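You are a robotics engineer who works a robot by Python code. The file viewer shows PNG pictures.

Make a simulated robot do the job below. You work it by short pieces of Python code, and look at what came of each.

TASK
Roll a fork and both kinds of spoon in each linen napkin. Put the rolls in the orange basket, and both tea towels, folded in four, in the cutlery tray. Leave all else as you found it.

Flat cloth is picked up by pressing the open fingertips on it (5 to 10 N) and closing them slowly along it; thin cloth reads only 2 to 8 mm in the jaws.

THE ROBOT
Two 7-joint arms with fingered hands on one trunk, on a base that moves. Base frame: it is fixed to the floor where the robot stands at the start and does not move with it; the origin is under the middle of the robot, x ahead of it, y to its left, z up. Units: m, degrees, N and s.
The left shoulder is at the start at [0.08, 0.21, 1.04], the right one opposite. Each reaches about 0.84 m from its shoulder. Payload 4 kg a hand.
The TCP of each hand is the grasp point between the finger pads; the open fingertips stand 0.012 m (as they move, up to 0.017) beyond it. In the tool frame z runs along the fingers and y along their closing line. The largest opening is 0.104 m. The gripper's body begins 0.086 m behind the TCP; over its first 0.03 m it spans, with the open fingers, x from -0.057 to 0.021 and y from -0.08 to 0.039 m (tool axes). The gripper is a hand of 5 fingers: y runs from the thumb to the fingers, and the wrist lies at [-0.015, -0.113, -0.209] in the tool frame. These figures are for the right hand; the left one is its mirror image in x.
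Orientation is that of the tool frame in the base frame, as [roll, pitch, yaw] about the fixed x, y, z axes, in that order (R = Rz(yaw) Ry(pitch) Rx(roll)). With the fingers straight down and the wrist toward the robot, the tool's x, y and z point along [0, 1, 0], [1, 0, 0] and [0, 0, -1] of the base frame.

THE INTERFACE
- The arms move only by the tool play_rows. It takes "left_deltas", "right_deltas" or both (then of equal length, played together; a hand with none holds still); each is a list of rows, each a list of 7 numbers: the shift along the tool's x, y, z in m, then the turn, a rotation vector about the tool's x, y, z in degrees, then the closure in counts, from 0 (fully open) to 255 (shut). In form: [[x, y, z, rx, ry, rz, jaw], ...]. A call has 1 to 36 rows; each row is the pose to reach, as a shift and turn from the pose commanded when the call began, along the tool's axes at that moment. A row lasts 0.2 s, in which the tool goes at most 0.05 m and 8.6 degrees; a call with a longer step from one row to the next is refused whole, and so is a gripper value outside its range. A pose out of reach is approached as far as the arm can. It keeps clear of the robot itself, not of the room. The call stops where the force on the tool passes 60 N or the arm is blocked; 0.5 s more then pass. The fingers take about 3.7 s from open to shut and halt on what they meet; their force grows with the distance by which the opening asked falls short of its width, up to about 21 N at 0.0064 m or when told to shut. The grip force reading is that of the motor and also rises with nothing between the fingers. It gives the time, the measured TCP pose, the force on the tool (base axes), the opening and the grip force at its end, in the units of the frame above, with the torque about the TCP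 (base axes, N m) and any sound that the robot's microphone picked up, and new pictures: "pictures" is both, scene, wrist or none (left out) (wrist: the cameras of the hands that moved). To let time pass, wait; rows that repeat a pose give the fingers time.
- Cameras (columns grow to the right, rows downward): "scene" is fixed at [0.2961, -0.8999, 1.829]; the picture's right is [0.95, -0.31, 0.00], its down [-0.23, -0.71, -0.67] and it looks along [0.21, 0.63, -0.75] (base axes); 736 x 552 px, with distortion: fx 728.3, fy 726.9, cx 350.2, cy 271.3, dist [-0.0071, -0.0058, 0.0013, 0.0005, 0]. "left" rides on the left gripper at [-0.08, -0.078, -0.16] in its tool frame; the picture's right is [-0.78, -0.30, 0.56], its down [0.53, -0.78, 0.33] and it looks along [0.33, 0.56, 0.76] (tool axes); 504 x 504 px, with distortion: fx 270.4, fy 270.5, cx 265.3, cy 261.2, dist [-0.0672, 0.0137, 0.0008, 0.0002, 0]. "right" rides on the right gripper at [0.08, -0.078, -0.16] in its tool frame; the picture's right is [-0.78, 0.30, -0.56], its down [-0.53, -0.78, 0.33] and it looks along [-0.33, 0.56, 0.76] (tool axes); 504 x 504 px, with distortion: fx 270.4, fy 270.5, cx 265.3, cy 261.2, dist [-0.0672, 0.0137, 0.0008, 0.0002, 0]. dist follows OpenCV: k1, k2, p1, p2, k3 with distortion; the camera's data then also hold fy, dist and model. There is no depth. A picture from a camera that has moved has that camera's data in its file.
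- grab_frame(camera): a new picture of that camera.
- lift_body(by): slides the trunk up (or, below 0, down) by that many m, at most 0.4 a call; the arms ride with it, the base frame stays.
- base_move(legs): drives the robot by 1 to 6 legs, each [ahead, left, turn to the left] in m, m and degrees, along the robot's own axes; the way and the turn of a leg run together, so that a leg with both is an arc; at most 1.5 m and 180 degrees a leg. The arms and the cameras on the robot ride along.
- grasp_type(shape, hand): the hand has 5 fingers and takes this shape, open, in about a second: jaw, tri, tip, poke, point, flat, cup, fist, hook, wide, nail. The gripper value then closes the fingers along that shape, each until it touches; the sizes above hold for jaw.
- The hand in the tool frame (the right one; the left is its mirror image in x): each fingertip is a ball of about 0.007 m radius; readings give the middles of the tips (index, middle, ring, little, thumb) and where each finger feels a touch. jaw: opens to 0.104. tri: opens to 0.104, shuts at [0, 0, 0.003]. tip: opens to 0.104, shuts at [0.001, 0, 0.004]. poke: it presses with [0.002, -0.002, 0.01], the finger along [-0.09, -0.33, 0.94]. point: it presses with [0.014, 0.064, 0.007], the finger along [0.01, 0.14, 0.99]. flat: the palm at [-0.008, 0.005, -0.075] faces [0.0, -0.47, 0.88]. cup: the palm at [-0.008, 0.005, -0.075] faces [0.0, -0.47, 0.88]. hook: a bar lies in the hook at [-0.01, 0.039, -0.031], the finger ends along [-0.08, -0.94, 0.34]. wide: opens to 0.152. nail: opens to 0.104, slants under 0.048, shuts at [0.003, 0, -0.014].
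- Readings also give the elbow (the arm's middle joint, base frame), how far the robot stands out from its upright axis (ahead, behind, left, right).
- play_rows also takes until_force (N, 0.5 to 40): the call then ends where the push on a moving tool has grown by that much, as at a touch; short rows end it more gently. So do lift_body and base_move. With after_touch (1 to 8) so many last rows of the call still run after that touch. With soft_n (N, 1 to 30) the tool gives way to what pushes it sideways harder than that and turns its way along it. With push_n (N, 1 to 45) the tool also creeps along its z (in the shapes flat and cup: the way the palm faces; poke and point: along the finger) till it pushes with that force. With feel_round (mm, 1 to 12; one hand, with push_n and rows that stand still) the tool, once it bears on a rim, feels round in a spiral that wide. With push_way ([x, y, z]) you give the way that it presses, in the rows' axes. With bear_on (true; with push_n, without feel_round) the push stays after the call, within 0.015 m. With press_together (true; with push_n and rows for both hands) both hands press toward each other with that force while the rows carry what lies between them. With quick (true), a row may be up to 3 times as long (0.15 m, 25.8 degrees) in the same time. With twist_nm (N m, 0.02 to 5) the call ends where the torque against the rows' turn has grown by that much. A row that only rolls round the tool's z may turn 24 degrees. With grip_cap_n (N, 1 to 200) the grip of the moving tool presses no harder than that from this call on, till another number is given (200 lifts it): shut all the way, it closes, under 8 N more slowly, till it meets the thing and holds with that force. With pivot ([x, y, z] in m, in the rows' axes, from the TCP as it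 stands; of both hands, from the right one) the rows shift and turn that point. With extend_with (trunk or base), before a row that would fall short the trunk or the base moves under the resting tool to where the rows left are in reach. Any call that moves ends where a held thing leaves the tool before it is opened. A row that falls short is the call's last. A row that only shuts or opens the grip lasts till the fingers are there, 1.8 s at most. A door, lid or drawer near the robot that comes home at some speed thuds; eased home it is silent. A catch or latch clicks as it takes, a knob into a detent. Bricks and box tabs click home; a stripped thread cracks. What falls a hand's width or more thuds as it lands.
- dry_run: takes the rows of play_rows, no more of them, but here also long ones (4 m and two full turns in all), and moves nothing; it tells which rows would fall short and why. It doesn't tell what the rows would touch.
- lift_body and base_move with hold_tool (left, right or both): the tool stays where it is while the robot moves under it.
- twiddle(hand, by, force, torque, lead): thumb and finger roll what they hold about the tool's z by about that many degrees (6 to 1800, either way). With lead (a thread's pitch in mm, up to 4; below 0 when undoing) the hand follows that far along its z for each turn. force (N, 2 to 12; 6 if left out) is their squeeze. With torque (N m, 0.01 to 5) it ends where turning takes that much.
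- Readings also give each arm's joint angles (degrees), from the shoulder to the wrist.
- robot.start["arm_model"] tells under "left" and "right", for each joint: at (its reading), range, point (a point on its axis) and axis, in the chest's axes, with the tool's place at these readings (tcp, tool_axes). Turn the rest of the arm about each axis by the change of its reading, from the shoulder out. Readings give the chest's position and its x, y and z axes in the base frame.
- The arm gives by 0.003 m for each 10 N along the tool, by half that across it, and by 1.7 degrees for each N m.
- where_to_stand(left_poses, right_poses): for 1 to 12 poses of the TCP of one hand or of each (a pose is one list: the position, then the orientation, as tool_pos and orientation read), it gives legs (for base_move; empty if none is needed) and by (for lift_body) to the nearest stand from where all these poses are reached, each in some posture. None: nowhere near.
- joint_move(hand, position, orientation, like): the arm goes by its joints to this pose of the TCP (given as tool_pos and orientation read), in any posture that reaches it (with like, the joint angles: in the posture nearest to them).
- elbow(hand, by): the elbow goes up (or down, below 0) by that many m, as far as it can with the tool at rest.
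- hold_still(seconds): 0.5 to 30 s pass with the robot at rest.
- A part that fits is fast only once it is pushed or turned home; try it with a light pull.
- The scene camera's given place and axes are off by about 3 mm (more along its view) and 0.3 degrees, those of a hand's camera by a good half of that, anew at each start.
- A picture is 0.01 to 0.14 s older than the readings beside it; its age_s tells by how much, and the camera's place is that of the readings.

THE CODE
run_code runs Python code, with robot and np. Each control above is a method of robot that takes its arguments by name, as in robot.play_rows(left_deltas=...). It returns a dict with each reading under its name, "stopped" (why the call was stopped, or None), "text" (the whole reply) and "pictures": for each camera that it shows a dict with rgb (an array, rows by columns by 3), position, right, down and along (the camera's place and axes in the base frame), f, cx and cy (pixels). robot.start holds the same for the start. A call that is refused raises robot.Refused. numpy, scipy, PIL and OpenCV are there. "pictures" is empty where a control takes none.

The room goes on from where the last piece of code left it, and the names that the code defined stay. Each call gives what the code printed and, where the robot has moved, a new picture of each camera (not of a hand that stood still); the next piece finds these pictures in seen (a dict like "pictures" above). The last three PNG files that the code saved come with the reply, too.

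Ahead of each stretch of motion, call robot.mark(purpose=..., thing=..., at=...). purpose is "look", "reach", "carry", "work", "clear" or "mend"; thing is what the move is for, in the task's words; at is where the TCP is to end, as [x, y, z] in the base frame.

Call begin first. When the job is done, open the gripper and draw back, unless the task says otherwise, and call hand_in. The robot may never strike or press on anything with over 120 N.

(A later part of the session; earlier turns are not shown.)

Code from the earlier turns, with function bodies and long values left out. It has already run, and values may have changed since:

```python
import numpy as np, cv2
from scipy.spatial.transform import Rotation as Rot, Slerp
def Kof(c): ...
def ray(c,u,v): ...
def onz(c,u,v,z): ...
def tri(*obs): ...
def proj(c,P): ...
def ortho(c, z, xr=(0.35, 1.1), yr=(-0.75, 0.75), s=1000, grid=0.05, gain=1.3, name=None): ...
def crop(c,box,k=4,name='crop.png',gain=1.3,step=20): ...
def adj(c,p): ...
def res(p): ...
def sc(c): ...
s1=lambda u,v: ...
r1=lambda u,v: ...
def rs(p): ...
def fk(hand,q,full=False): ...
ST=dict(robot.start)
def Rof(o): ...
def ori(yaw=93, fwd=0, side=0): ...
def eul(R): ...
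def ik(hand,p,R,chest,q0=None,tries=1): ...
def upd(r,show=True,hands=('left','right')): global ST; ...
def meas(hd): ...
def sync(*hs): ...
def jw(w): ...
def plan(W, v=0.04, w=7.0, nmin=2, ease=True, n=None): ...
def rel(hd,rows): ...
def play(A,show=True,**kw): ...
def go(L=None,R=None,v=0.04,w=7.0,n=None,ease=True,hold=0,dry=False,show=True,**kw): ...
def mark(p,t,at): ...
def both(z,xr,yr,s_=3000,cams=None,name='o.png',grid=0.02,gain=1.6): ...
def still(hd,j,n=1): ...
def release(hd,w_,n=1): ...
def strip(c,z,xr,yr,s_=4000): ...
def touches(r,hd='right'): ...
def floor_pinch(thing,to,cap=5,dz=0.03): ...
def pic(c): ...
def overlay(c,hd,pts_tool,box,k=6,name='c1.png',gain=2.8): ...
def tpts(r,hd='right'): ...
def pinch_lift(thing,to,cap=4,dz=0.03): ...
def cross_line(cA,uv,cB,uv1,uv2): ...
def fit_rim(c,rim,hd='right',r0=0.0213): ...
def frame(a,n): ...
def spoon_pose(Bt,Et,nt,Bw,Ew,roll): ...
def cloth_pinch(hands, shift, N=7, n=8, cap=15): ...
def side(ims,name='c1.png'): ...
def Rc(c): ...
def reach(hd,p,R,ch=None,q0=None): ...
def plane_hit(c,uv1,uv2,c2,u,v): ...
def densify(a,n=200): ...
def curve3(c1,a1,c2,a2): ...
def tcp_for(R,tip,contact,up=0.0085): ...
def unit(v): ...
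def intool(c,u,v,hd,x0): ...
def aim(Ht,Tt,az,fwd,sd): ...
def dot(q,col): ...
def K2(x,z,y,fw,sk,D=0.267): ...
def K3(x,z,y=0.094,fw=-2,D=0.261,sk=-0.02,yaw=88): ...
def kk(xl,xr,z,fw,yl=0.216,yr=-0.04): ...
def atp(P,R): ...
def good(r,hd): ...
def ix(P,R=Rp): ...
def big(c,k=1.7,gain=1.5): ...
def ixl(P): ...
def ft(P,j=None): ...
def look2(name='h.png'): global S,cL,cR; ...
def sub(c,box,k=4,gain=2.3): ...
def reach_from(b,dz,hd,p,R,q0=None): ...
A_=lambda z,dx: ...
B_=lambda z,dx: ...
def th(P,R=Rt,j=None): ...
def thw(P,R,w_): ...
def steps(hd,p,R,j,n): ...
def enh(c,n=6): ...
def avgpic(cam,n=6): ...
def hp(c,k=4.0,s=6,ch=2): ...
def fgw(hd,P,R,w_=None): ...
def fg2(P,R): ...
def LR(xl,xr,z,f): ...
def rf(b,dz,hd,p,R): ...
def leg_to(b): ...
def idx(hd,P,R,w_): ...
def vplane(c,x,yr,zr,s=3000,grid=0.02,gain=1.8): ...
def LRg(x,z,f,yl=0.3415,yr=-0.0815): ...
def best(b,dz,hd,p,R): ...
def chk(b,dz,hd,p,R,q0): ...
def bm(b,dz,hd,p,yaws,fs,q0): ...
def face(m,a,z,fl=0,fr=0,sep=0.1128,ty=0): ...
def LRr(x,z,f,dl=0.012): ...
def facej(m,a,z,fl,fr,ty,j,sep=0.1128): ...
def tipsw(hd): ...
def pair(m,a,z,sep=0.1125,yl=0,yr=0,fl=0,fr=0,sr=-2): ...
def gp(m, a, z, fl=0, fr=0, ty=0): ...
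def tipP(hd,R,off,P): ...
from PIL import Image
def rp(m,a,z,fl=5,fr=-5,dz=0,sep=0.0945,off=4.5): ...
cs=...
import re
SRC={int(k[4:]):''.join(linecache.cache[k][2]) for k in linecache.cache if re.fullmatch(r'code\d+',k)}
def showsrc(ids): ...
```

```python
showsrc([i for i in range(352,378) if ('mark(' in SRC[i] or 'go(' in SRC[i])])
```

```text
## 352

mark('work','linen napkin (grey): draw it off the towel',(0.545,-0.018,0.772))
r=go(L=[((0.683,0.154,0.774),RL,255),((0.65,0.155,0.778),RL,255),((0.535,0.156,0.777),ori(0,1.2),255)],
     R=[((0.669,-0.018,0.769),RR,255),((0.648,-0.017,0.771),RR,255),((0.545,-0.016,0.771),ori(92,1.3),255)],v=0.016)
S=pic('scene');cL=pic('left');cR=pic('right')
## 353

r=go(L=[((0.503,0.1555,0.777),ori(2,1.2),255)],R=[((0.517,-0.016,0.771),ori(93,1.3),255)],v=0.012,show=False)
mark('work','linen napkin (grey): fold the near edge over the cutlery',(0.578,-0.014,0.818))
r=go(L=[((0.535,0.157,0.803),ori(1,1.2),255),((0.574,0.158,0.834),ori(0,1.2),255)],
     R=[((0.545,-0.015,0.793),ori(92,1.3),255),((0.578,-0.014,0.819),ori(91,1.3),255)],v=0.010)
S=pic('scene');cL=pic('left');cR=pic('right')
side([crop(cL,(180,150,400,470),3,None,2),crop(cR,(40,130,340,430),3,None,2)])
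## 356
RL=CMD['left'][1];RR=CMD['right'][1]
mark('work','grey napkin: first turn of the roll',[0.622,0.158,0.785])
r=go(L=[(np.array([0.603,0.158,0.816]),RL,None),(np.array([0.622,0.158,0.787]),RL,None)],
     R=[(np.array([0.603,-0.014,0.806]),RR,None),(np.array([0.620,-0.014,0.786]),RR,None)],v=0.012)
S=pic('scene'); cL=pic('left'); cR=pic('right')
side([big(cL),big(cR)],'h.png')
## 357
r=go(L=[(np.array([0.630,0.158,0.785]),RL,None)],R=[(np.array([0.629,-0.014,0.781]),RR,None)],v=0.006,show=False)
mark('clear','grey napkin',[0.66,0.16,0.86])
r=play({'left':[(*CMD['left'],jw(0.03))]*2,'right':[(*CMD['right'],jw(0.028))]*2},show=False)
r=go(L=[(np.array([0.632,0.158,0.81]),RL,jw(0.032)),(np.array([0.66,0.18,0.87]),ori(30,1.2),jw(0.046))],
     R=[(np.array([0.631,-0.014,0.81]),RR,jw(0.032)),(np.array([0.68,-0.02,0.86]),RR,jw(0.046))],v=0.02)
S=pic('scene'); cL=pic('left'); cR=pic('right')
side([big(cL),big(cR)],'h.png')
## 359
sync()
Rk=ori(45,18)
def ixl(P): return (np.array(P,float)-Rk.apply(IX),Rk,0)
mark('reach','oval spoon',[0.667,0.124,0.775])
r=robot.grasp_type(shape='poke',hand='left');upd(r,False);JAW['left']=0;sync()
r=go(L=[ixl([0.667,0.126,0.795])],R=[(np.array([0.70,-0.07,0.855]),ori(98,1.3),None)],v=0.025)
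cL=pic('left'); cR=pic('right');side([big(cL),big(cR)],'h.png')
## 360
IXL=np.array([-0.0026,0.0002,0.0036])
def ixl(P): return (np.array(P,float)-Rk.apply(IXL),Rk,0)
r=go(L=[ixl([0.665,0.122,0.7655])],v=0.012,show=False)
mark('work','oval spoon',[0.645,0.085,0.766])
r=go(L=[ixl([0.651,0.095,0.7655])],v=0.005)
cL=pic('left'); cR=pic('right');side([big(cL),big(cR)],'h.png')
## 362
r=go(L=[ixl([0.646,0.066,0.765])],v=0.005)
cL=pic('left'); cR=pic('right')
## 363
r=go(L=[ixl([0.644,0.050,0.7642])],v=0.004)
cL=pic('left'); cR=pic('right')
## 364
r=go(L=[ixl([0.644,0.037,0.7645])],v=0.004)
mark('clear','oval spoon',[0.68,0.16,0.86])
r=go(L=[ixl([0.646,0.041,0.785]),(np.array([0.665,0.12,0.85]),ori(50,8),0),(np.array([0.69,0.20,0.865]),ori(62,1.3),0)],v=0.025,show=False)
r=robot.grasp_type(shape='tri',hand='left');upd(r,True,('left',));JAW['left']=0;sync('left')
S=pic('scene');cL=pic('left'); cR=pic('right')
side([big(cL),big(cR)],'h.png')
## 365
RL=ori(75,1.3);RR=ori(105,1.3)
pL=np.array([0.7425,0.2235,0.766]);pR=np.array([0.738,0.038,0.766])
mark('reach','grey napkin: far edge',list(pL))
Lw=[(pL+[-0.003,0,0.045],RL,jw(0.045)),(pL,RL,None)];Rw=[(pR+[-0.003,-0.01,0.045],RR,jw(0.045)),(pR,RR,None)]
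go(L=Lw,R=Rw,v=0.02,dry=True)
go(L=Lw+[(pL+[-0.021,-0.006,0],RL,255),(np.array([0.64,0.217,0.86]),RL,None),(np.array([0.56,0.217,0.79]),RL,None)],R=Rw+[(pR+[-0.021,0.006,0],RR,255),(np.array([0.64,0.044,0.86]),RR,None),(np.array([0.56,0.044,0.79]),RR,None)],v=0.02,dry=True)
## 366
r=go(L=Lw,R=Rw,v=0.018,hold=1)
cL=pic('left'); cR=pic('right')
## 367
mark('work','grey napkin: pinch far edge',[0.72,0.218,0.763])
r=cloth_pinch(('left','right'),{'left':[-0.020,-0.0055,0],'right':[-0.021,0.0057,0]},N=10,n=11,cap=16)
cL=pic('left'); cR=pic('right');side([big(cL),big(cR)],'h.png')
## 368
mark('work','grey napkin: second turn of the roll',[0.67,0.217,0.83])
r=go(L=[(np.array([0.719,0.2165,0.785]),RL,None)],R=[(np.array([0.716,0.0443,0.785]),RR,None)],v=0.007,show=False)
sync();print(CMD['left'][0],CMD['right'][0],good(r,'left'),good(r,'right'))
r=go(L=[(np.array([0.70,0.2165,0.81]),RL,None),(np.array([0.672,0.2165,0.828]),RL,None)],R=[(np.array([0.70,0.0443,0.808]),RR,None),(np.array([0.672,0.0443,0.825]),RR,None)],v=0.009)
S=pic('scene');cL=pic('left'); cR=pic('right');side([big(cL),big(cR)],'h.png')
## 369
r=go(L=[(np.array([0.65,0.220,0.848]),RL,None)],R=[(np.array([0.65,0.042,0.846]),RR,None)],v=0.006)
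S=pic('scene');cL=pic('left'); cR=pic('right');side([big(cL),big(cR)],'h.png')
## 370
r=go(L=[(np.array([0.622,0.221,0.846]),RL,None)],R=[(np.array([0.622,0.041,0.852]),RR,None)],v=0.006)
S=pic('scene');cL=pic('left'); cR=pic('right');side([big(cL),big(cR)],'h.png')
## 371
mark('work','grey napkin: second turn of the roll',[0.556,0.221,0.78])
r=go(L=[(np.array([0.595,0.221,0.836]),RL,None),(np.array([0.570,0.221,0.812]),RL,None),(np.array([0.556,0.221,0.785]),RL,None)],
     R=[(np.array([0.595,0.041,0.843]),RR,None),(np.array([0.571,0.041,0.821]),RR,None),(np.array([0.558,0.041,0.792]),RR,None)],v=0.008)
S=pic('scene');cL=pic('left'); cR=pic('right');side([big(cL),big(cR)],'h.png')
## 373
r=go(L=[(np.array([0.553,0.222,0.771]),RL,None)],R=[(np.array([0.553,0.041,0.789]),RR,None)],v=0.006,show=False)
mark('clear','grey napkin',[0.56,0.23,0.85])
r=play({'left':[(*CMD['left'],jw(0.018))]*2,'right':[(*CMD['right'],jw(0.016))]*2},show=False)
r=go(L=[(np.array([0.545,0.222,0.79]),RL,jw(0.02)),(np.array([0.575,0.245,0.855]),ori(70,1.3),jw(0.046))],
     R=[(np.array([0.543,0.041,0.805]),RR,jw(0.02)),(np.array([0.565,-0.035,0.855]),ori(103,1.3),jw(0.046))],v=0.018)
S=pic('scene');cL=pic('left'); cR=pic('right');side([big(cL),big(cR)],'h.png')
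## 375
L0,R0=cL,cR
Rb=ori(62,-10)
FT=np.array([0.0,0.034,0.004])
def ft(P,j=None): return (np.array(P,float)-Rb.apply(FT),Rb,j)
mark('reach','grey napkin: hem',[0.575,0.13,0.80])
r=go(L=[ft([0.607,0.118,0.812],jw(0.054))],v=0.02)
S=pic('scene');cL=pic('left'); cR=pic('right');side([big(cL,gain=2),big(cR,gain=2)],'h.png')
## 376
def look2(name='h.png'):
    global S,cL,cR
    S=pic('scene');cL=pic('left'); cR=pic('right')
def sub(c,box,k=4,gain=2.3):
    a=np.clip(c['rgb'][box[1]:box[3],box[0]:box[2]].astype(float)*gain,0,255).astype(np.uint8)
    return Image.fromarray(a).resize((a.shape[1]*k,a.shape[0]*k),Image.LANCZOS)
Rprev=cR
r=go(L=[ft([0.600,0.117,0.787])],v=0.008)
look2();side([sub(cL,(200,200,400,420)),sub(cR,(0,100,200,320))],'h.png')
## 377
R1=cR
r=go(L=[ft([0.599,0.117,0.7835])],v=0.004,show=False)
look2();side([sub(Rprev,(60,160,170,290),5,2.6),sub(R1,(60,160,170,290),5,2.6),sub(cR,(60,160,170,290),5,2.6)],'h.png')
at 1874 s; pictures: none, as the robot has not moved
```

```python
showsrc([i for i in range(335,352) if ('mark(' in SRC[i] or 'go(' in SRC[i])])
```

```text
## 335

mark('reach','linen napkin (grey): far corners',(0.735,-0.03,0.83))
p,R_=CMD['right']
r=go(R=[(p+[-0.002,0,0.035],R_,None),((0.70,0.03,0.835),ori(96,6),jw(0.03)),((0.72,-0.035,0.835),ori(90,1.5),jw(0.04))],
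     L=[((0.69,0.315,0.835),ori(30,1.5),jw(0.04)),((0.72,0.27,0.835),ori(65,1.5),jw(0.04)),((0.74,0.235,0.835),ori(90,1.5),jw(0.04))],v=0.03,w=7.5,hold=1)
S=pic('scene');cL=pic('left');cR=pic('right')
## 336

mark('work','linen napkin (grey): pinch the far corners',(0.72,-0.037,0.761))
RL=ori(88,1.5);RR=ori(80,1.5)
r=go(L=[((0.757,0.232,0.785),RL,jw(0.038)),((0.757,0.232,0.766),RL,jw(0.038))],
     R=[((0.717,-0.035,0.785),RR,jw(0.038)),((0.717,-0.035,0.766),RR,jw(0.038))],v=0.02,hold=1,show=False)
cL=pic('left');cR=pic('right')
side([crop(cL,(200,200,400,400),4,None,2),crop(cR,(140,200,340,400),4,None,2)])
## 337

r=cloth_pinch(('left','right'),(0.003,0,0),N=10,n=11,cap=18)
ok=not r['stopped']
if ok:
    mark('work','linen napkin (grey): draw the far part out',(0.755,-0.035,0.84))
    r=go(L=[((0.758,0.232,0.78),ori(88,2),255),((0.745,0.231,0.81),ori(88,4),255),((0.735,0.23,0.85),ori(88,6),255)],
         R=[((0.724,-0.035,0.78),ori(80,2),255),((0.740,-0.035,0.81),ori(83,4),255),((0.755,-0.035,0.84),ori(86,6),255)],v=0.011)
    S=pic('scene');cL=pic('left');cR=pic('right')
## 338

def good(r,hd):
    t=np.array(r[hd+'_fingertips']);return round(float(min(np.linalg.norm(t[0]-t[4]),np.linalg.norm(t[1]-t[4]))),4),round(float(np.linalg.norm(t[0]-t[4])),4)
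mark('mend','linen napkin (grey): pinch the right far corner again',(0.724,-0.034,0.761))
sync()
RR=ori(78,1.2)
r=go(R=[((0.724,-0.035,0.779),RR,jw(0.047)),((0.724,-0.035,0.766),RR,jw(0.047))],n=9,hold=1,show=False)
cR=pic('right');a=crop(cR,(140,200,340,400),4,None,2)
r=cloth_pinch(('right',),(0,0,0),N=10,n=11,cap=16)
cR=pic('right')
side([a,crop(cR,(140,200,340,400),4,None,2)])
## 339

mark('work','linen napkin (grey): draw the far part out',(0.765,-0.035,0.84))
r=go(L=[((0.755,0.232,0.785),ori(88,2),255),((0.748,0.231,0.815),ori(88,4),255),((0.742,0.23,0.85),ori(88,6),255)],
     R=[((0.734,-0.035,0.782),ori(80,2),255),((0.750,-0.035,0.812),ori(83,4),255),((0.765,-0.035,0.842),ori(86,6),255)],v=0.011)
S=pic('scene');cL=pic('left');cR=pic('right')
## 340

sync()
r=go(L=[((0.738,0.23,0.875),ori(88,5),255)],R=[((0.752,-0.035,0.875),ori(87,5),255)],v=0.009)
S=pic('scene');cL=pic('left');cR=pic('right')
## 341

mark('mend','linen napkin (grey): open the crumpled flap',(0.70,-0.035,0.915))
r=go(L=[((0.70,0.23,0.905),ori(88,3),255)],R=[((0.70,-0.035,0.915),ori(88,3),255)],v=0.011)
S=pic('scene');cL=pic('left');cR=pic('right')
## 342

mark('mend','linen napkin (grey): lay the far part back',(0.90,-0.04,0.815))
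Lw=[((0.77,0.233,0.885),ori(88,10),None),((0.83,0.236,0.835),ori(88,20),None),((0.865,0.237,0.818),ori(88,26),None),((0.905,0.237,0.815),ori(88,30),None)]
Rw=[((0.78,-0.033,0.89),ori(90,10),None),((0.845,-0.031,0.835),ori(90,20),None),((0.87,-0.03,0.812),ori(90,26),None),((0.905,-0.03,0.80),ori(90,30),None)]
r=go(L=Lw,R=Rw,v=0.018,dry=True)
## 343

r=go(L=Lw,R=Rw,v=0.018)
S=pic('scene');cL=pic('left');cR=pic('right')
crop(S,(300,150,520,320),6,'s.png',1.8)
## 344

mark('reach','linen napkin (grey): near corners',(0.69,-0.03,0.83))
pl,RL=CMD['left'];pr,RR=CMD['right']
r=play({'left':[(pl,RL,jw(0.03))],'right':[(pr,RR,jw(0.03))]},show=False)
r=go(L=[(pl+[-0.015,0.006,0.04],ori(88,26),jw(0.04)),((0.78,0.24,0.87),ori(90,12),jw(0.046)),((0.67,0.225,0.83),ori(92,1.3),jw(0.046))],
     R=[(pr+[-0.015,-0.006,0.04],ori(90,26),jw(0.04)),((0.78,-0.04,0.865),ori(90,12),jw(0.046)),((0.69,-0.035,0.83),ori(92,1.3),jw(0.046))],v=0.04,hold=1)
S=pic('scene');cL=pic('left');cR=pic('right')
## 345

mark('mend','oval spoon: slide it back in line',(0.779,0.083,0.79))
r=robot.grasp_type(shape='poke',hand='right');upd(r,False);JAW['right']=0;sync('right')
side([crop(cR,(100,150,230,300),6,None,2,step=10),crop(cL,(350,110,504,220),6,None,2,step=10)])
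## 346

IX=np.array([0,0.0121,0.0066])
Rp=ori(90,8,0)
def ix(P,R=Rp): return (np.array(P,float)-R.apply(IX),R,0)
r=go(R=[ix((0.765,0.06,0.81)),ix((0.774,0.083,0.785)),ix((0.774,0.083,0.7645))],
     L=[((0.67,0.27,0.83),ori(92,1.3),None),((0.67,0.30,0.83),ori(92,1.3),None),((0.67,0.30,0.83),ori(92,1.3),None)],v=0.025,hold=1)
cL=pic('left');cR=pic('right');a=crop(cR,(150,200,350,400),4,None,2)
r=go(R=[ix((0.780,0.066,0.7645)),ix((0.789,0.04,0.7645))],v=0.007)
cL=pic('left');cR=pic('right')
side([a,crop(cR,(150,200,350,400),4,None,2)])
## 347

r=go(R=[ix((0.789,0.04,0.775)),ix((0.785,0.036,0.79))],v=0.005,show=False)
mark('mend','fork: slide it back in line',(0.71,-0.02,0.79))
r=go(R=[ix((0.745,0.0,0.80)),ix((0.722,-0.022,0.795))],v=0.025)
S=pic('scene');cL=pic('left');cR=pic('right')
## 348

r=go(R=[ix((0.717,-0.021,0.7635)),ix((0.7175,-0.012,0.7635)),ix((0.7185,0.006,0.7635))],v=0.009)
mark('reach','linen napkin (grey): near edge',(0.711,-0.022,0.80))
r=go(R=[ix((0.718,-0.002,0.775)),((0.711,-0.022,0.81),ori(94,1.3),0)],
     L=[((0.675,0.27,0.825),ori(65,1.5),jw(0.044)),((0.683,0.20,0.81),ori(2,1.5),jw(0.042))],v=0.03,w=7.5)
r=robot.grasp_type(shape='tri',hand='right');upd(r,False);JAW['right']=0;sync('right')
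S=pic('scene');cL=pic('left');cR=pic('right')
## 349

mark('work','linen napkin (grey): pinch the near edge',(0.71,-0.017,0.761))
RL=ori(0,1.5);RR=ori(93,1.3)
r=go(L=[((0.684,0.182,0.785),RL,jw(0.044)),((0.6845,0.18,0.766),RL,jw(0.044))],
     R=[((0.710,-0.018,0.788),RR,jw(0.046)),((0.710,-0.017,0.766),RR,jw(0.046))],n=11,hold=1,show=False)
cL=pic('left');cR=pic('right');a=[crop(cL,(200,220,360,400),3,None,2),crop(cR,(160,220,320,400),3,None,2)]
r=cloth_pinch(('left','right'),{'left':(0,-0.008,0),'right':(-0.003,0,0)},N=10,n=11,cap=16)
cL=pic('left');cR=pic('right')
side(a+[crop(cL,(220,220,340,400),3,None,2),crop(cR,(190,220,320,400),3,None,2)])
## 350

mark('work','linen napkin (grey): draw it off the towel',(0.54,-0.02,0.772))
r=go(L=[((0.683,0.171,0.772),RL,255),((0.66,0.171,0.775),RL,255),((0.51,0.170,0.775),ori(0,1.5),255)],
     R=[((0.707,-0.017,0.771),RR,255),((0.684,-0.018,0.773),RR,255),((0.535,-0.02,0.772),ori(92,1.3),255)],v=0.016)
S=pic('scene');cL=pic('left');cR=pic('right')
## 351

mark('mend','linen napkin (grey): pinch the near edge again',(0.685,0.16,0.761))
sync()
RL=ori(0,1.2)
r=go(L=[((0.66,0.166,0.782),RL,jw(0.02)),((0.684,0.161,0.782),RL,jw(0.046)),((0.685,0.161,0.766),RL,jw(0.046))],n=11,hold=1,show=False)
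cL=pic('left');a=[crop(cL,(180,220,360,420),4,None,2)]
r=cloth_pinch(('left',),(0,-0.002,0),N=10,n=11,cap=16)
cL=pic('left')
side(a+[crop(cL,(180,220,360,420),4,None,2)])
at 1874 s; pictures: none, as the robot has not moved
```

```python
for i in sorted(SRC):
    for l in SRC[i].splitlines():
        if ('base_move(' in l or 'lift_body(' in l) and i<643: print(i,l.strip()[:170])
sub(cs,(540,60,736,340),4,1.5).save('s.png')
```

```text
9 upd(robot.lift_body(by=0.10),False)
9 upd(robot.base_move(legs=[[0.08,0.07,0]]),False)
397 r=robot.base_move(legs=[[0.190,0.076,-18]]);upd(r);sync()
404 r=robot.lift_body(by=-0.09,hold_tool='both');upd(r);sync()
408 r=robot.lift_body(by=0.09);upd(r,False)
408 r=robot.base_move(legs=[[-0.186,-0.0746,18.2]]);upd(r);sync()
479 r=robot.base_move(legs=[[0.190,0.076,-18]]);upd(r,True);sync()
491 r=robot.base_move(legs=[lg]);upd(r,True);sync()
525 r=robot.base_move(legs=[lg]);upd(r,True);sync()
526 r=robot.lift_body(by=-0.058);upd(r,True);sync()
532 r=robot.lift_body(by=0.058);upd(r,False)
532 r=robot.base_move(legs=[lg]);upd(r,True);sync()
544 r=robot.base_move(legs=[[-0.225,0,0]]);upd(r,True);sync()
545 r=robot.base_move(legs=[[0.165,0,-0.5]]);upd(r,True);sync()
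565 r=robot.base_move(legs=[leg_to((0.268,0.102,-38))]);upd(r);sync()
568 r=robot.lift_body(by=-0.062);upd(r);sync()
589 r=robot.lift_body(by=0.062);upd(r);sync()
590 r=robot.base_move(legs=[leg_to((0.105,0.33,0))]);upd(r);sync()
611 r=robot.base_move(legs=[leg_to((0.272,0.100,-38))]);upd(r);sync()
at 1874 s; pictures: s.png
```

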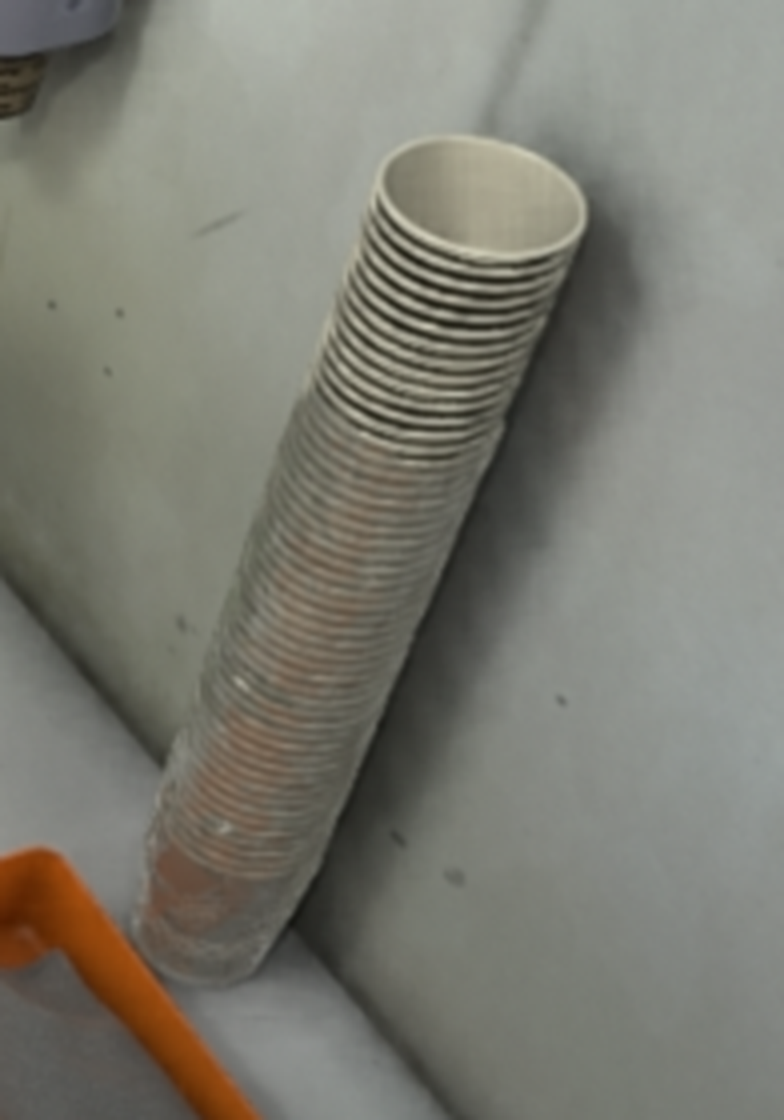

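```python
for nm,(u,v) in dict(front=(215,987),left=(133,925),right=(268,955)).items(): print(nm,onz(cs,540+u/4,60+v/4,0.75).round(3))
for z in (1.1,1.15,1.2,1.25): print(z,[onz(cs,540+u/4,60+v/4,z).round(3).tolist() for u,v in((482,196),(377,180),(587,213))])
cs=avgpic('scene',12)
def enh2(c,z,xr,yr,s_,lo,hi,grid=0.02):
    d=dict(c);g=np.clip((c['rgb'].astype(np.float32)-lo)*255/(hi-lo),0,255).astype(np.float32);d['rgb']=g
    return ortho(d,z,xr,yr,s_,grid,1.0)
enh2(cs,0.765,(0.74,1.04),(-0.56,-0.12),3500,30,110).save('o.png')
both(0.808,(0.72,1.04),(-0.56,-0.12),2500,[cs],'s.png',gain=1.5)
```

```text
front [ 1.001 -0.22   0.75 ]
left [ 0.984 -0.174  0.75 ]
right [ 1.036 -0.211  0.75 ]
1.1 [[1.1, -0.103, 1.1], [1.064, -0.079, 1.1], [1.134, -0.126, 1.1]]
1.15 [[1.044, -0.158, 1.15], [1.011, -0.136, 1.15], [1.077, -0.18, 1.15]]
1.2 [[0.989, -0.212, 1.2], [0.959, -0.192, 1.2], [1.019, -0.233, 1.2]]
1.25 [[0.934, -0.267, 1.25], [0.906, -0.249, 1.25], [0.962, -0.286, 1.25]]
at 1874 s; pictures: o.png, s.png
```

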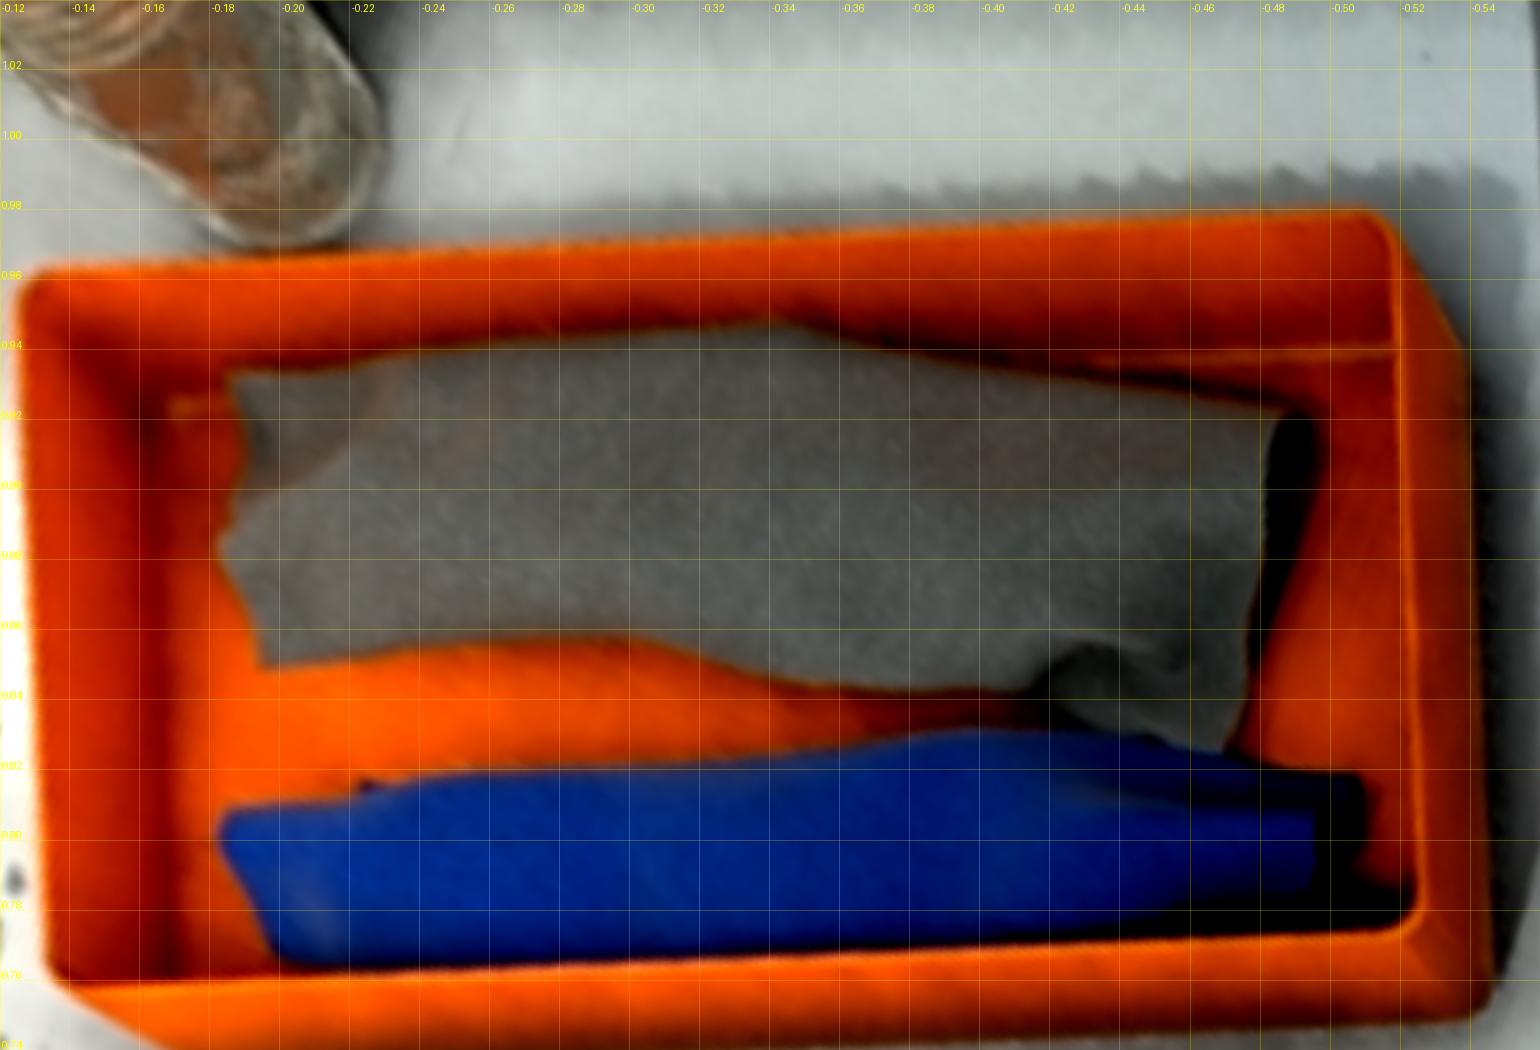

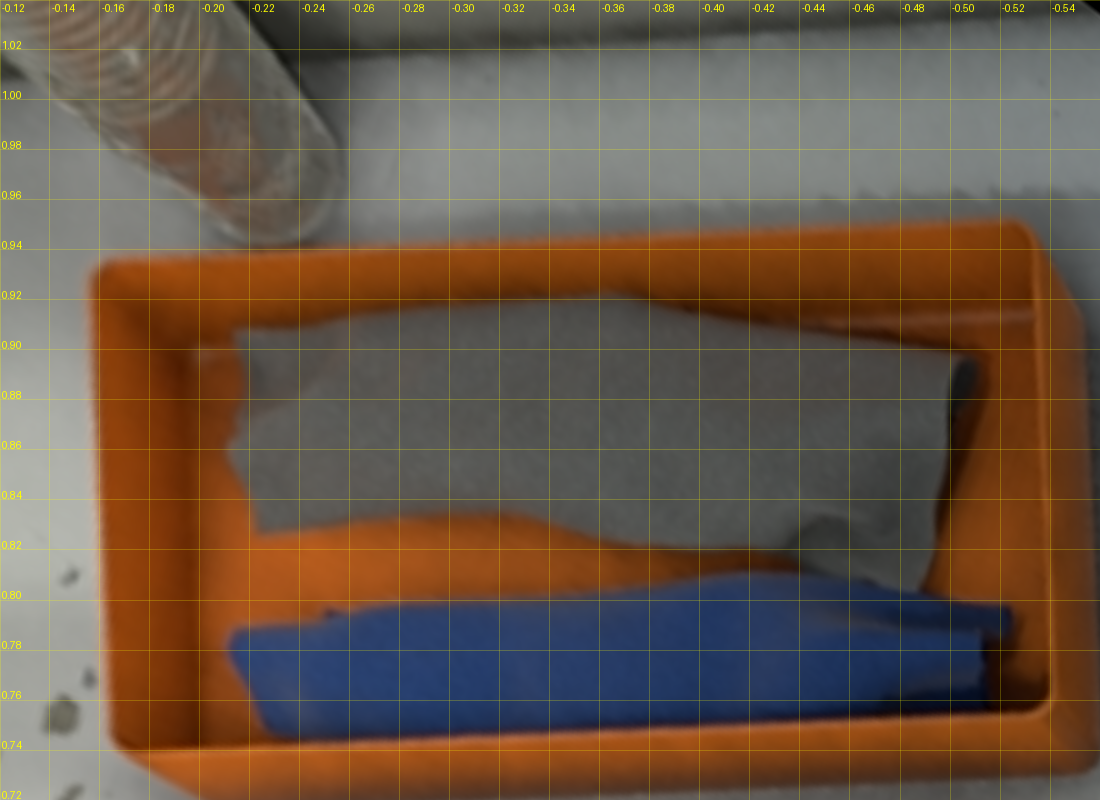

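```python
print(ST['robot x, y, heading'],ST['chest position'])
am=robot.start['arm_model']
for hd in am: print(hd,[np.round(j['point'],3).tolist() for j in am[hd]['joints']] if 'joints' in am[hd] else am[hd])
def sw(b,zc,hd,p,R):
    s=1 if hd=='left' else -1
    Rb=Rot.from_euler('z',b[2],degrees=True)
    sh=np.array([b[0],b[1],zc])+Rb.apply(SH*[1,s,1])
    w=np.array(p)+R.apply([0.015*s,-0.113,-0.209]);return round(float(np.linalg.norm(w-sh)),3)
```

```text
[0.2716, 0.1076, -38.1] [0.2738, 0.1033, 1.1389]
left {'at': [-46.72, 83.61, 47.57, 85.39, -58.83, -97.98, -23.3], 'range': [[-107.0, 107.0], [-66.0, 124.0], [-147.0, 147.0], [2.0, 147.0], [-164.0, 164.0], [-115.0, 115.0], [-172.0, 172.0]], 'point': [[0.0772, 0.2116, 0.07], [0.0774, 0.2115, 0.0], [0.1387, 0.1463, -0.0098], [0.2701, -0.0147, -0.046], [0.3189, 0.0382, 0.0206], [0.4495, 0.1182, 0.1554], [0.4918, 0.1182, 0.0997]], 'axis': [[-0.0025, 0.0014, 1.0], [-0.7281, -0.6855, -0.0009], [-0.6815, 0.7237, 0.1086], [-0.4368, -0.5213, 0.7331], [-0.6401, -0.3925, -0.6605], [0.3148, -0.9182, 0.2406], [-0.6052, 0.0011, 0.796]], 'slides': [False, False, False, False, False, False, False], 'tcp': [0.5638, 0.1029, -0.0533], 'tool_axes': [[0.0, 1.0, -0.0014], [1.0, 0.0, 0.0043], [0.0043, -0.0014, -1.0]]}
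right {'at': [68.49, 89.46, -53.94, 114.03, 78.21, -96.21, 40.4], 'range': [[-107.0, 107.0], [-66.0, 124.0], [-147.0, 147.0], [2.0, 147.0], [-164.0, 164.0], [-115.0, 115.0], [-172.0, 172.0]], 'point': [[0.0772, -0.2084, 0.0706], [0.0774, -0.2085, 0.0006], [0.1104, -0.2923, -0.0001], [0.1723, -0.4935, -0.0134], [0.2111, -0.4169, 0.034], [0.3209, -0.2852, 0.1445], [0.3632, -0.2853, 0.0887]], 'axis': [[0.0025, -0.0014, -1.0], [-0.9304, -0.3666, -0.0018], [0.3666, -0.9303, -0.0072], [-0.5469, -0.2218, 0.8073], [0.5381, 0.6456, 0.5419], [0.5161, -0.7606, 0.3938], [0.6043, -0.0025, -0.7967]], 'slides': [False, False, False, False, False, False, False], 'tcp': [0.435, -0.2708, -0.0644], 'tool_axes': [[0.0003, 1.0, -0.0029], [1.0, -0.0003, 0.0032], [0.0032, -0.0029, -1.0]]}
at 1874 s; pictures: none, as the robot has not moved
```

```python
def rk(b,zc,hd,p,R,q0=None):
    T=Rot.from_euler('z',-b[2],degrees=True)
    pp=T.apply(np.array(p,float)-[b[0]+0.002,b[1]-0.002,zc])
    q,e,m,el=ik(hd,pp,T*R,np.zeros(3),q0=q0 if q0 is not None else ST[hd+'_joint angles'])
    return round(float(e),4),round(float(m)),np.round(q).astype(int).tolist(),(T.inv().apply(el)+[b[0],b[1],zc]).round(2).tolist()
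print(rk((0.2716,0.1076,-38.1),1.139,'left',*meas('left')),ST['left_joint angles'])
for b in [(0.28,0.115,-18),(0.295,0.11,-18),(0.295,0.11,-14),(0.31,0.11,-18)]:
  for zc in (1.138,1.05):
    print(b,zc)
    for yl,yr in ((85,88),(75,80)):
        print('  L',yl,rk(b,zc,'left',(0.872,-0.208,0.762),ori(yl,3),[20,70,-70,50,30,-50,-40]),'\n  R',yr,rk(b,zc,'right',(0.868,-0.462,0.762),ori(yr,3),[20,70,-70,50,80,-60,20]))
```

```text
(0.0, 44, [51, 73, -72, 103, 84, -70, -11], [0.74, 0.31, 1.05]) [52.3, 73.8, -72.1, 103.6, 84.9, -69.2, -10.9]
(0.28, 0.115, -18) 1.138
  L 85 (0.0245, 0, [-37, 73, -47, 2, 9, -52, 69], [0.59, 0.07, 1.04]) 
  R 88 (0.0684, 0, [19, 75, -38, 2, 75, -44, -58], [0.51, -0.29, 1.05])
  L 75 (0.0, 14, [-29, 67, -48, 16, 10, -53, 59], [0.61, 0.1, 1.01]) 
  R 80 (0.0, 7, [23, 70, -48, 9, 70, -41, -37], [0.49, -0.3, 1.02])
(0.28, 0.115, -18) 1.05
  L 85 (0.0, 20, [-29, 74, -47, 22, 9, -69, 65], [0.62, 0.09, 0.95]) 
  R 88 (0.0, 16, [28, 75, -48, 18, 70, -54, -38], [0.48, -0.32, 0.96])
  L 75 (0.0, 28, [-24, 71, -48, 30, 13, -67, 55], [0.64, 0.12, 0.94]) 
  R 80 (0.0, 24, [30, 73, -54, 26, 65, -52, -22], [0.47, -0.33, 0.95])
(0.295, 0.11, -18) 1.138
  L 85 (0.0, 14, [-32, 67, -47, 16, 5, -60, 71], [0.62, 0.09, 1.01]) 
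  R 88 (0.0, 11, [26, 68, -46, 13, 72, -46, -47], [0.49, -0.31, 1.01])
  L 75 (0.0, 24, [-26, 63, -48, 26, 8, -58, 61], [0.63, 0.11, 0.99]) 
  R 80 (0.0, 20, [29, 65, -54, 22, 66, -43, -28], [0.47, -0.32, 1.0])
(0.295, 0.11, -18) 1.05
  L 85 (0.0, 28, [-27, 71, -47, 30, 8, -74, 66], [0.64, 0.1, 0.94]) 
  R 88 (0.0, 26, [33, 72, -52, 28, 69, -56, -33], [0.47, -0.34, 0.95])
  L 75 (0.0, 35, [-22, 68, -49, 37, 12, -71, 57], [0.65, 0.12, 0.93]) 
  R 80 (0.0, 33, [35, 71, -56, 35, 63, -53, -18], [0.46, -0.34, 0.94])
(0.295, 0.11, -14) 1.138
  L 85 (0.0481, 0, [-43, 74, -47, 2, 9, -51, 69], [0.59, 0.07, 1.04]) 
  R 88 (0.0, 20, [35, 65, -50, 22, 71, -48, -42], [0.48, -0.32, 1.0])
  L 75 (0.0, 13, [-34, 68, -48, 15, 11, -52, 59], [0.61, 0.1, 1.01]) 
  R 80 (0.0, 28, [38, 63, -56, 30, 64, -44, -25], [0.47, -0.33, 0.99])
(0.295, 0.11, -14) 1.05
  L 85 (0.0, 18, [-34, 74, -47, 20, 9, -69, 65], [0.62, 0.09, 0.96]) 
  R 88 (0.0, 33, [41, 70, -54, 35, 68, -57, -31], [0.47, -0.35, 0.94])
  L 75 (0.0, 27, [-29, 71, -48, 29, 13, -67, 56], [0.64, 0.12, 0.94]) 
  R 80 (0.0, 38, [42, 69, -58, 40, 63, -55, -16], [0.46, -0.35, 0.94])
(0.31, 0.11, -18) 1.138
  L 85 (0.0, 20, [-31, 65, -47, 22, 4, -64, 72], [0.63, 0.1, 1.0]) 
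  R 88 (0.0, 21, [31, 65, -50, 23, 71, -48, -42], [0.48, -0.32, 1.0])
  L 75 (0.0, 29, [-26, 61, -49, 31, 7, -61, 62], [0.65, 0.12, 0.98]) 
  R 80 (0.0, 28, [34, 63, -56, 30, 64, -44, -25], [0.47, -0.33, 0.99])
(0.31, 0.11, -18) 1.05
  L 85 (0.0, 33, [-27, 69, -47, 35, 7, -77, 67], [0.66, 0.1, 0.93]) 
  R 88 (0.0, 33, [37, 70, -54, 35, 69, -57, -30], [0.47, -0.35, 0.94])
  L 75 (0.0, 39, [-22, 67, -50, 41, 12, -73, 59], [0.67, 0.13, 0.92]) 
  R 80 (0.0, 38, [38, 69, -58, 40, 63, -54, -16], [0.46, -0.35, 0.94])
at 1874 s; pictures: none, as the robot has not moved
```

```python
mark('mend','grey linen napkin roll',[0.86,-0.20,0.85])
r=robot.base_move(legs=[leg_to((0.288,0.11,-18))]);upd(r,False);sync();print(r['stopped'],r['robot x, y, heading'])
if not r['stopped']:
    r=robot.lift_body(by=-0.065);upd(r,True);sync();print(r['chest position'])
    Lw=[([0.80,-0.06,0.895],ori(50,8),jw(0.07)),([0.858,-0.200,0.855],ori(80,7),jw(0.052))]
    Rw=[([0.70,-0.33,0.895],ori(108,6),jw(0.07)),([0.855,-0.462,0.855],ori(84,7),jw(0.052))]
    d=go(L=Lw,R=Rw,v=0.03,dry=True)
```

```text
None [0.2939, 0.1083, -17.8]
t 1877.3 stopped: None
  left [0.7803, 0.068, 0.8956] [174.9, -0.2, 14.8] F [-1.0, 0.3, 0.4] w 0.0884 gf 0.1 q [52.3, 73.9, -72.0, 103.6, 85.1, -69.2, -10.8] el [0.656, 0.46, 0.985]
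  right [0.592, -0.053, 0.8931] [-179.8, -0.1, 139.9] F [-0.8, 0.4, -0.6] w 0.0906 gf 0.0 q [50.1, 76.6, -74.7, 126.8, 83.9, -73.5, 6.4] el [0.39, -0.394, 1.0]
  > stops so far: 1, the hardest at 63 N
[0.2908, 0.1069, 1.074]
19 rows; every row is in reach
left fingertips at the last pose, as now bent (base frame): [[0.908, -0.218, 0.857], [0.911, -0.2, 0.857], [0.849, -0.173, 0.908], [0.849, -0.161, 0.915], [0.807, -0.191, 0.845]]
right fingertips at the last pose, as now bent (base frame): [[0.908, -0.458, 0.858], [0.906, -0.475, 0.858], [0.839, -0.485, 0.91], [0.836, -0.497, 0.915], [0.803, -0.457, 0.846]]
at 1877 s; pictures: scene, right, left
```

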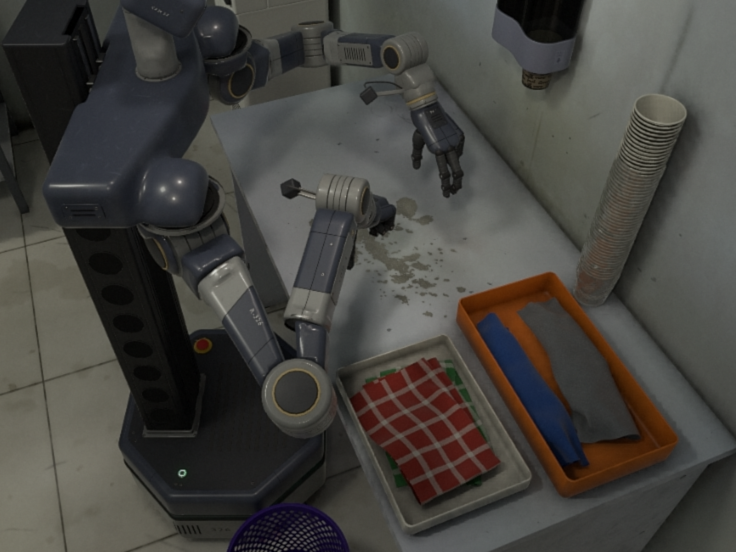

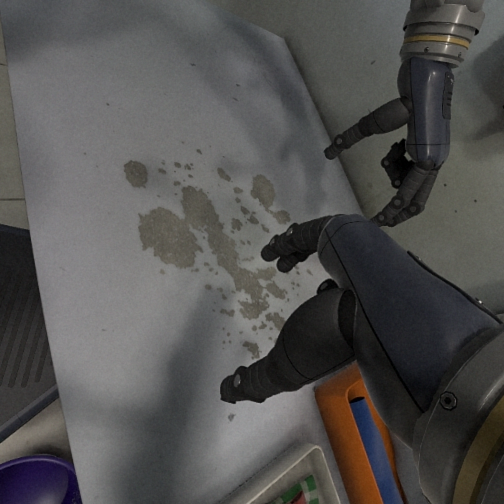

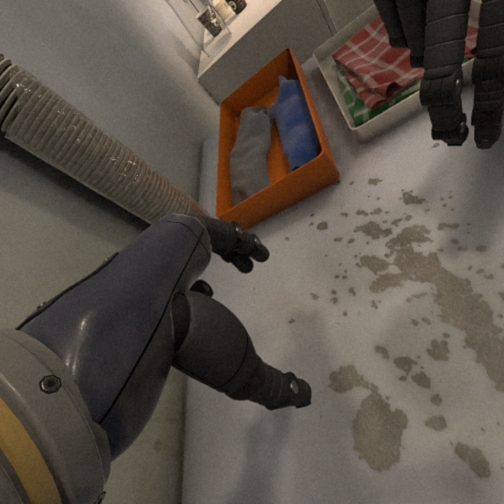

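```python
c0=avgpic('left',12)
sub(c0,(210,60,350,220),6,2.6).save('s.png')
mark('mend','grey linen napkin roll',[0.858,-0.20,0.855])
r=go(L=Lw,R=Rw,v=0.03,hold=1)
cl=avgpic('left',6);cr=avgpic('right',6)
a=big(cl,1.7,2.0);b=big(cr,1.7,2.3)
I=Image.new('RGB',(1714,857));I.paste(a,(0,0));I.paste(b,(857,0));I.save('o.png')
```

```text
t 1882.1 stopped: None
  left [0.8588, -0.2, 0.8546] [172.9, 0.1, 79.8] F [-1.0, 0.6, 1.8] w 0.051 gf 0.0 q [-14.4, 81.7, -77.9, 49.1, 33.9, -78.6, 73.0] el [0.69, 0.14, 1.027]
  right [0.8552, -0.4627, 0.855] [172.9, -0.1, 84.3] F [-1.8, 0.2, -1.6] w 0.0521 gf 0.1 q [42.7, 78.3, -67.4, 45.3, 77.3, -54.2, -16.7] el [0.427, -0.381, 1.006]
  > left joints allow a turn about the tool's z of: [100.0, -40.0]
  > right joints allow a turn about the tool's z of: [100.0, -30.0]
  > stops so far: 1, the hardest at 63 N
at 1882 s; pictures: scene, right, left, s.png, o.png
```

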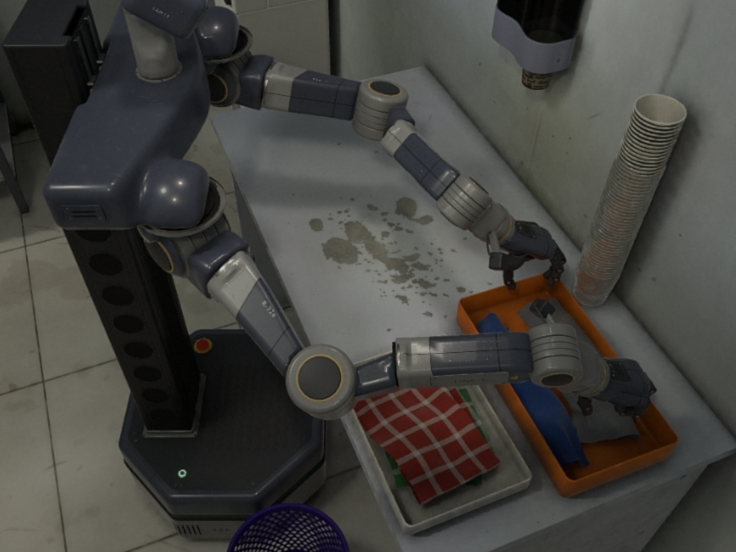

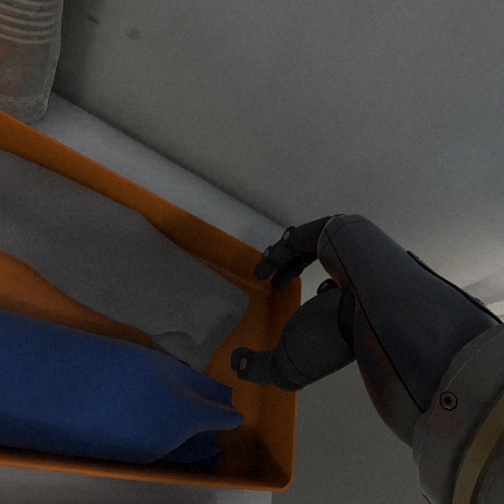

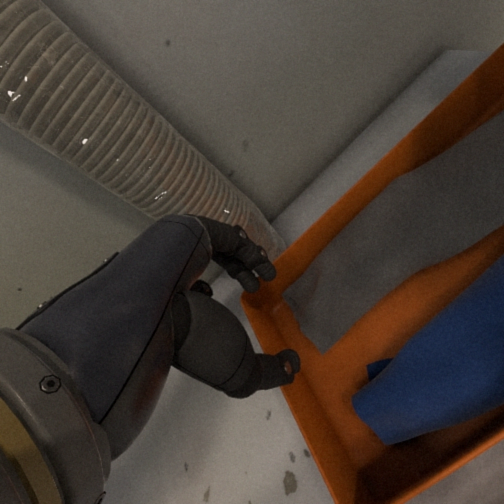

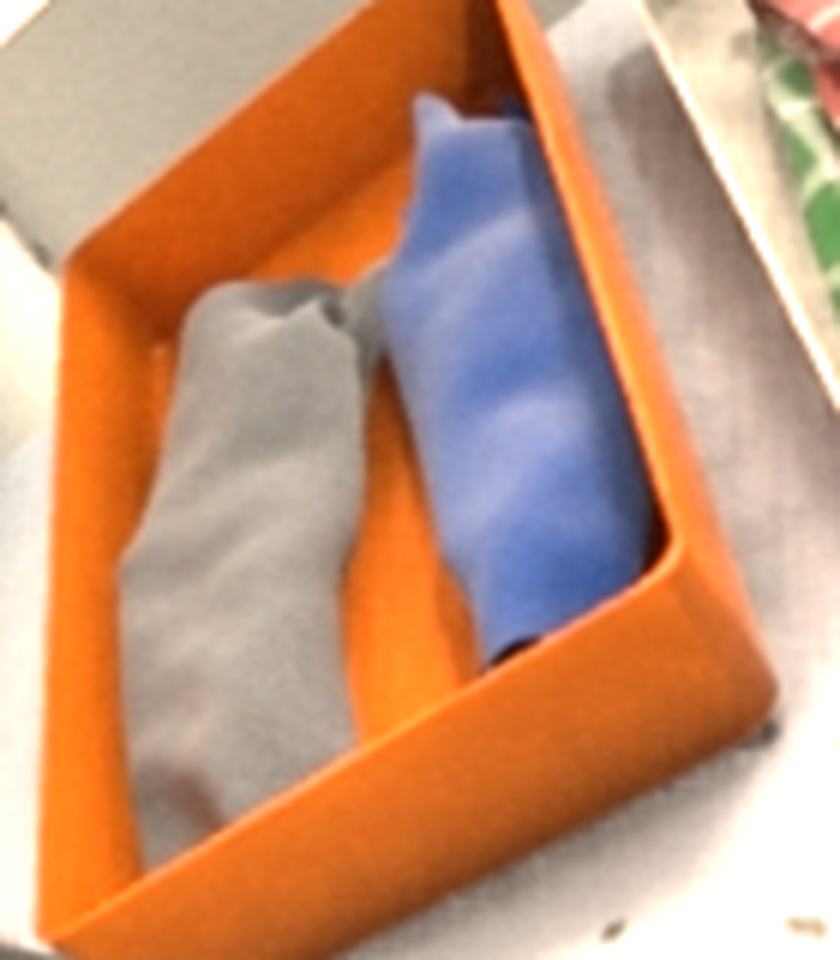

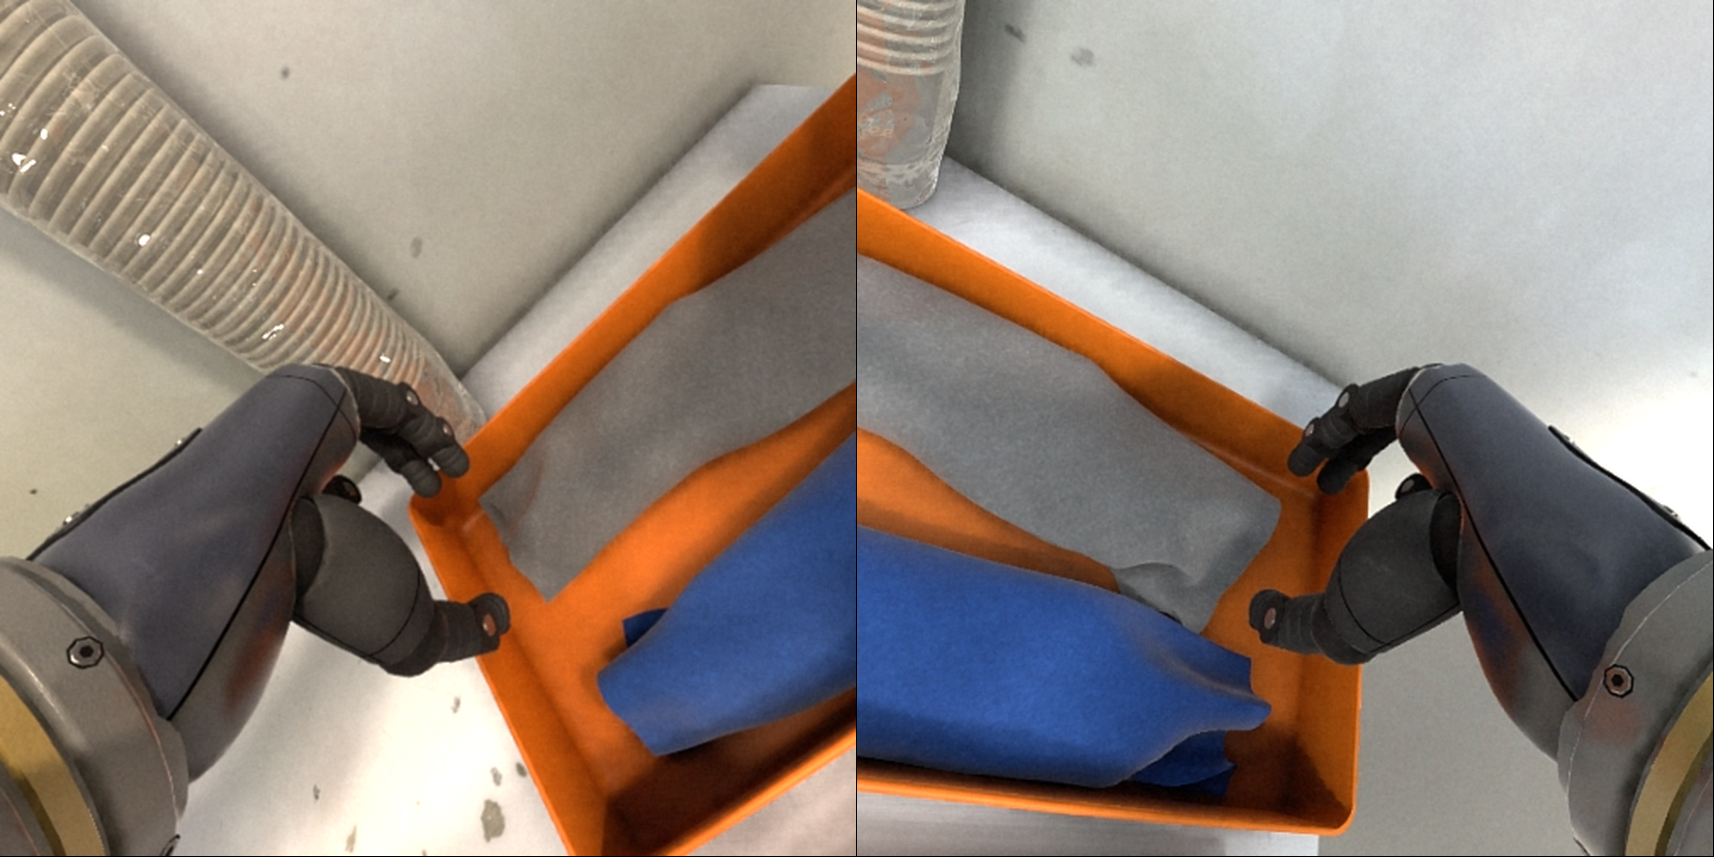

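```python
cl=avgpic('left',12);cr=avgpic('right',12)
a=enh2(cl,0.765,(0.76,0.97),(-0.36,-0.14),4000,20,120,0.02);b=enh2(cr,0.765,(0.76,0.97),(-0.54,-0.32),4000,15,95,0.02)
I=Image.new('RGB',(1760,840));I.paste(a,(0,0));I.paste(b,(880,0));I.save('o.png')
S0=lambda x,y:(cs,*proj(cs,np.array([[x,y,0.765]]))[0])
print('L near corner',tri(S0(0.8485,-0.194),(cl,545/1.7,603/1.7)))
print('L far corner',tri(S0(0.933,-0.186),(cl,478/1.7,498/1.7)))
print('R far corner',tri(S0(0.922,-0.485),(cr,(1281-857)/1.7,500/1.7)))
print('R tail',tri(S0(0.826,-0.47),(cr,(1203-857)/1.7,633/1.7)))
print('far bump',tri(S0(0.948,-0.342),(cl,680/1.7,298/1.7),(cr,(1085-857)/1.7,355/1.7)))
for c,pts in ((cl,[(412,497),(660,262),(590,850)]),(cr,[(1365-857,470),(1000-857,275),(1350-857,828)])):
    print([onz(c,u/1.7,v/1.7,0.808).round(3).tolist() for u,v in pts])
```

```text
L near corner (array([ 0.8566, -0.1835,  0.7494]), [0.0, 0.0])
L far corner (array([ 0.9341, -0.1851,  0.765 ]), [0.0011, 0.0011])
R far corner (array([ 0.9127, -0.4911,  0.7807]), [0.0001, 0.0001])
R tail (array([ 0.8258, -0.4701,  0.7653]), [0.0, 0.0])
far bump (array([ 0.9322, -0.354 ,  0.7892]), [0.0012, 0.0016, 0.0018])
[[0.936, -0.161, 0.808], [0.944, -0.358, 0.808], [0.75, -0.17, 0.808]]
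[[0.946, -0.534, 0.808], [0.936, -0.303, 0.808], [0.755, -0.545, 0.808]]
at 1882 s; pictures: o.png
```

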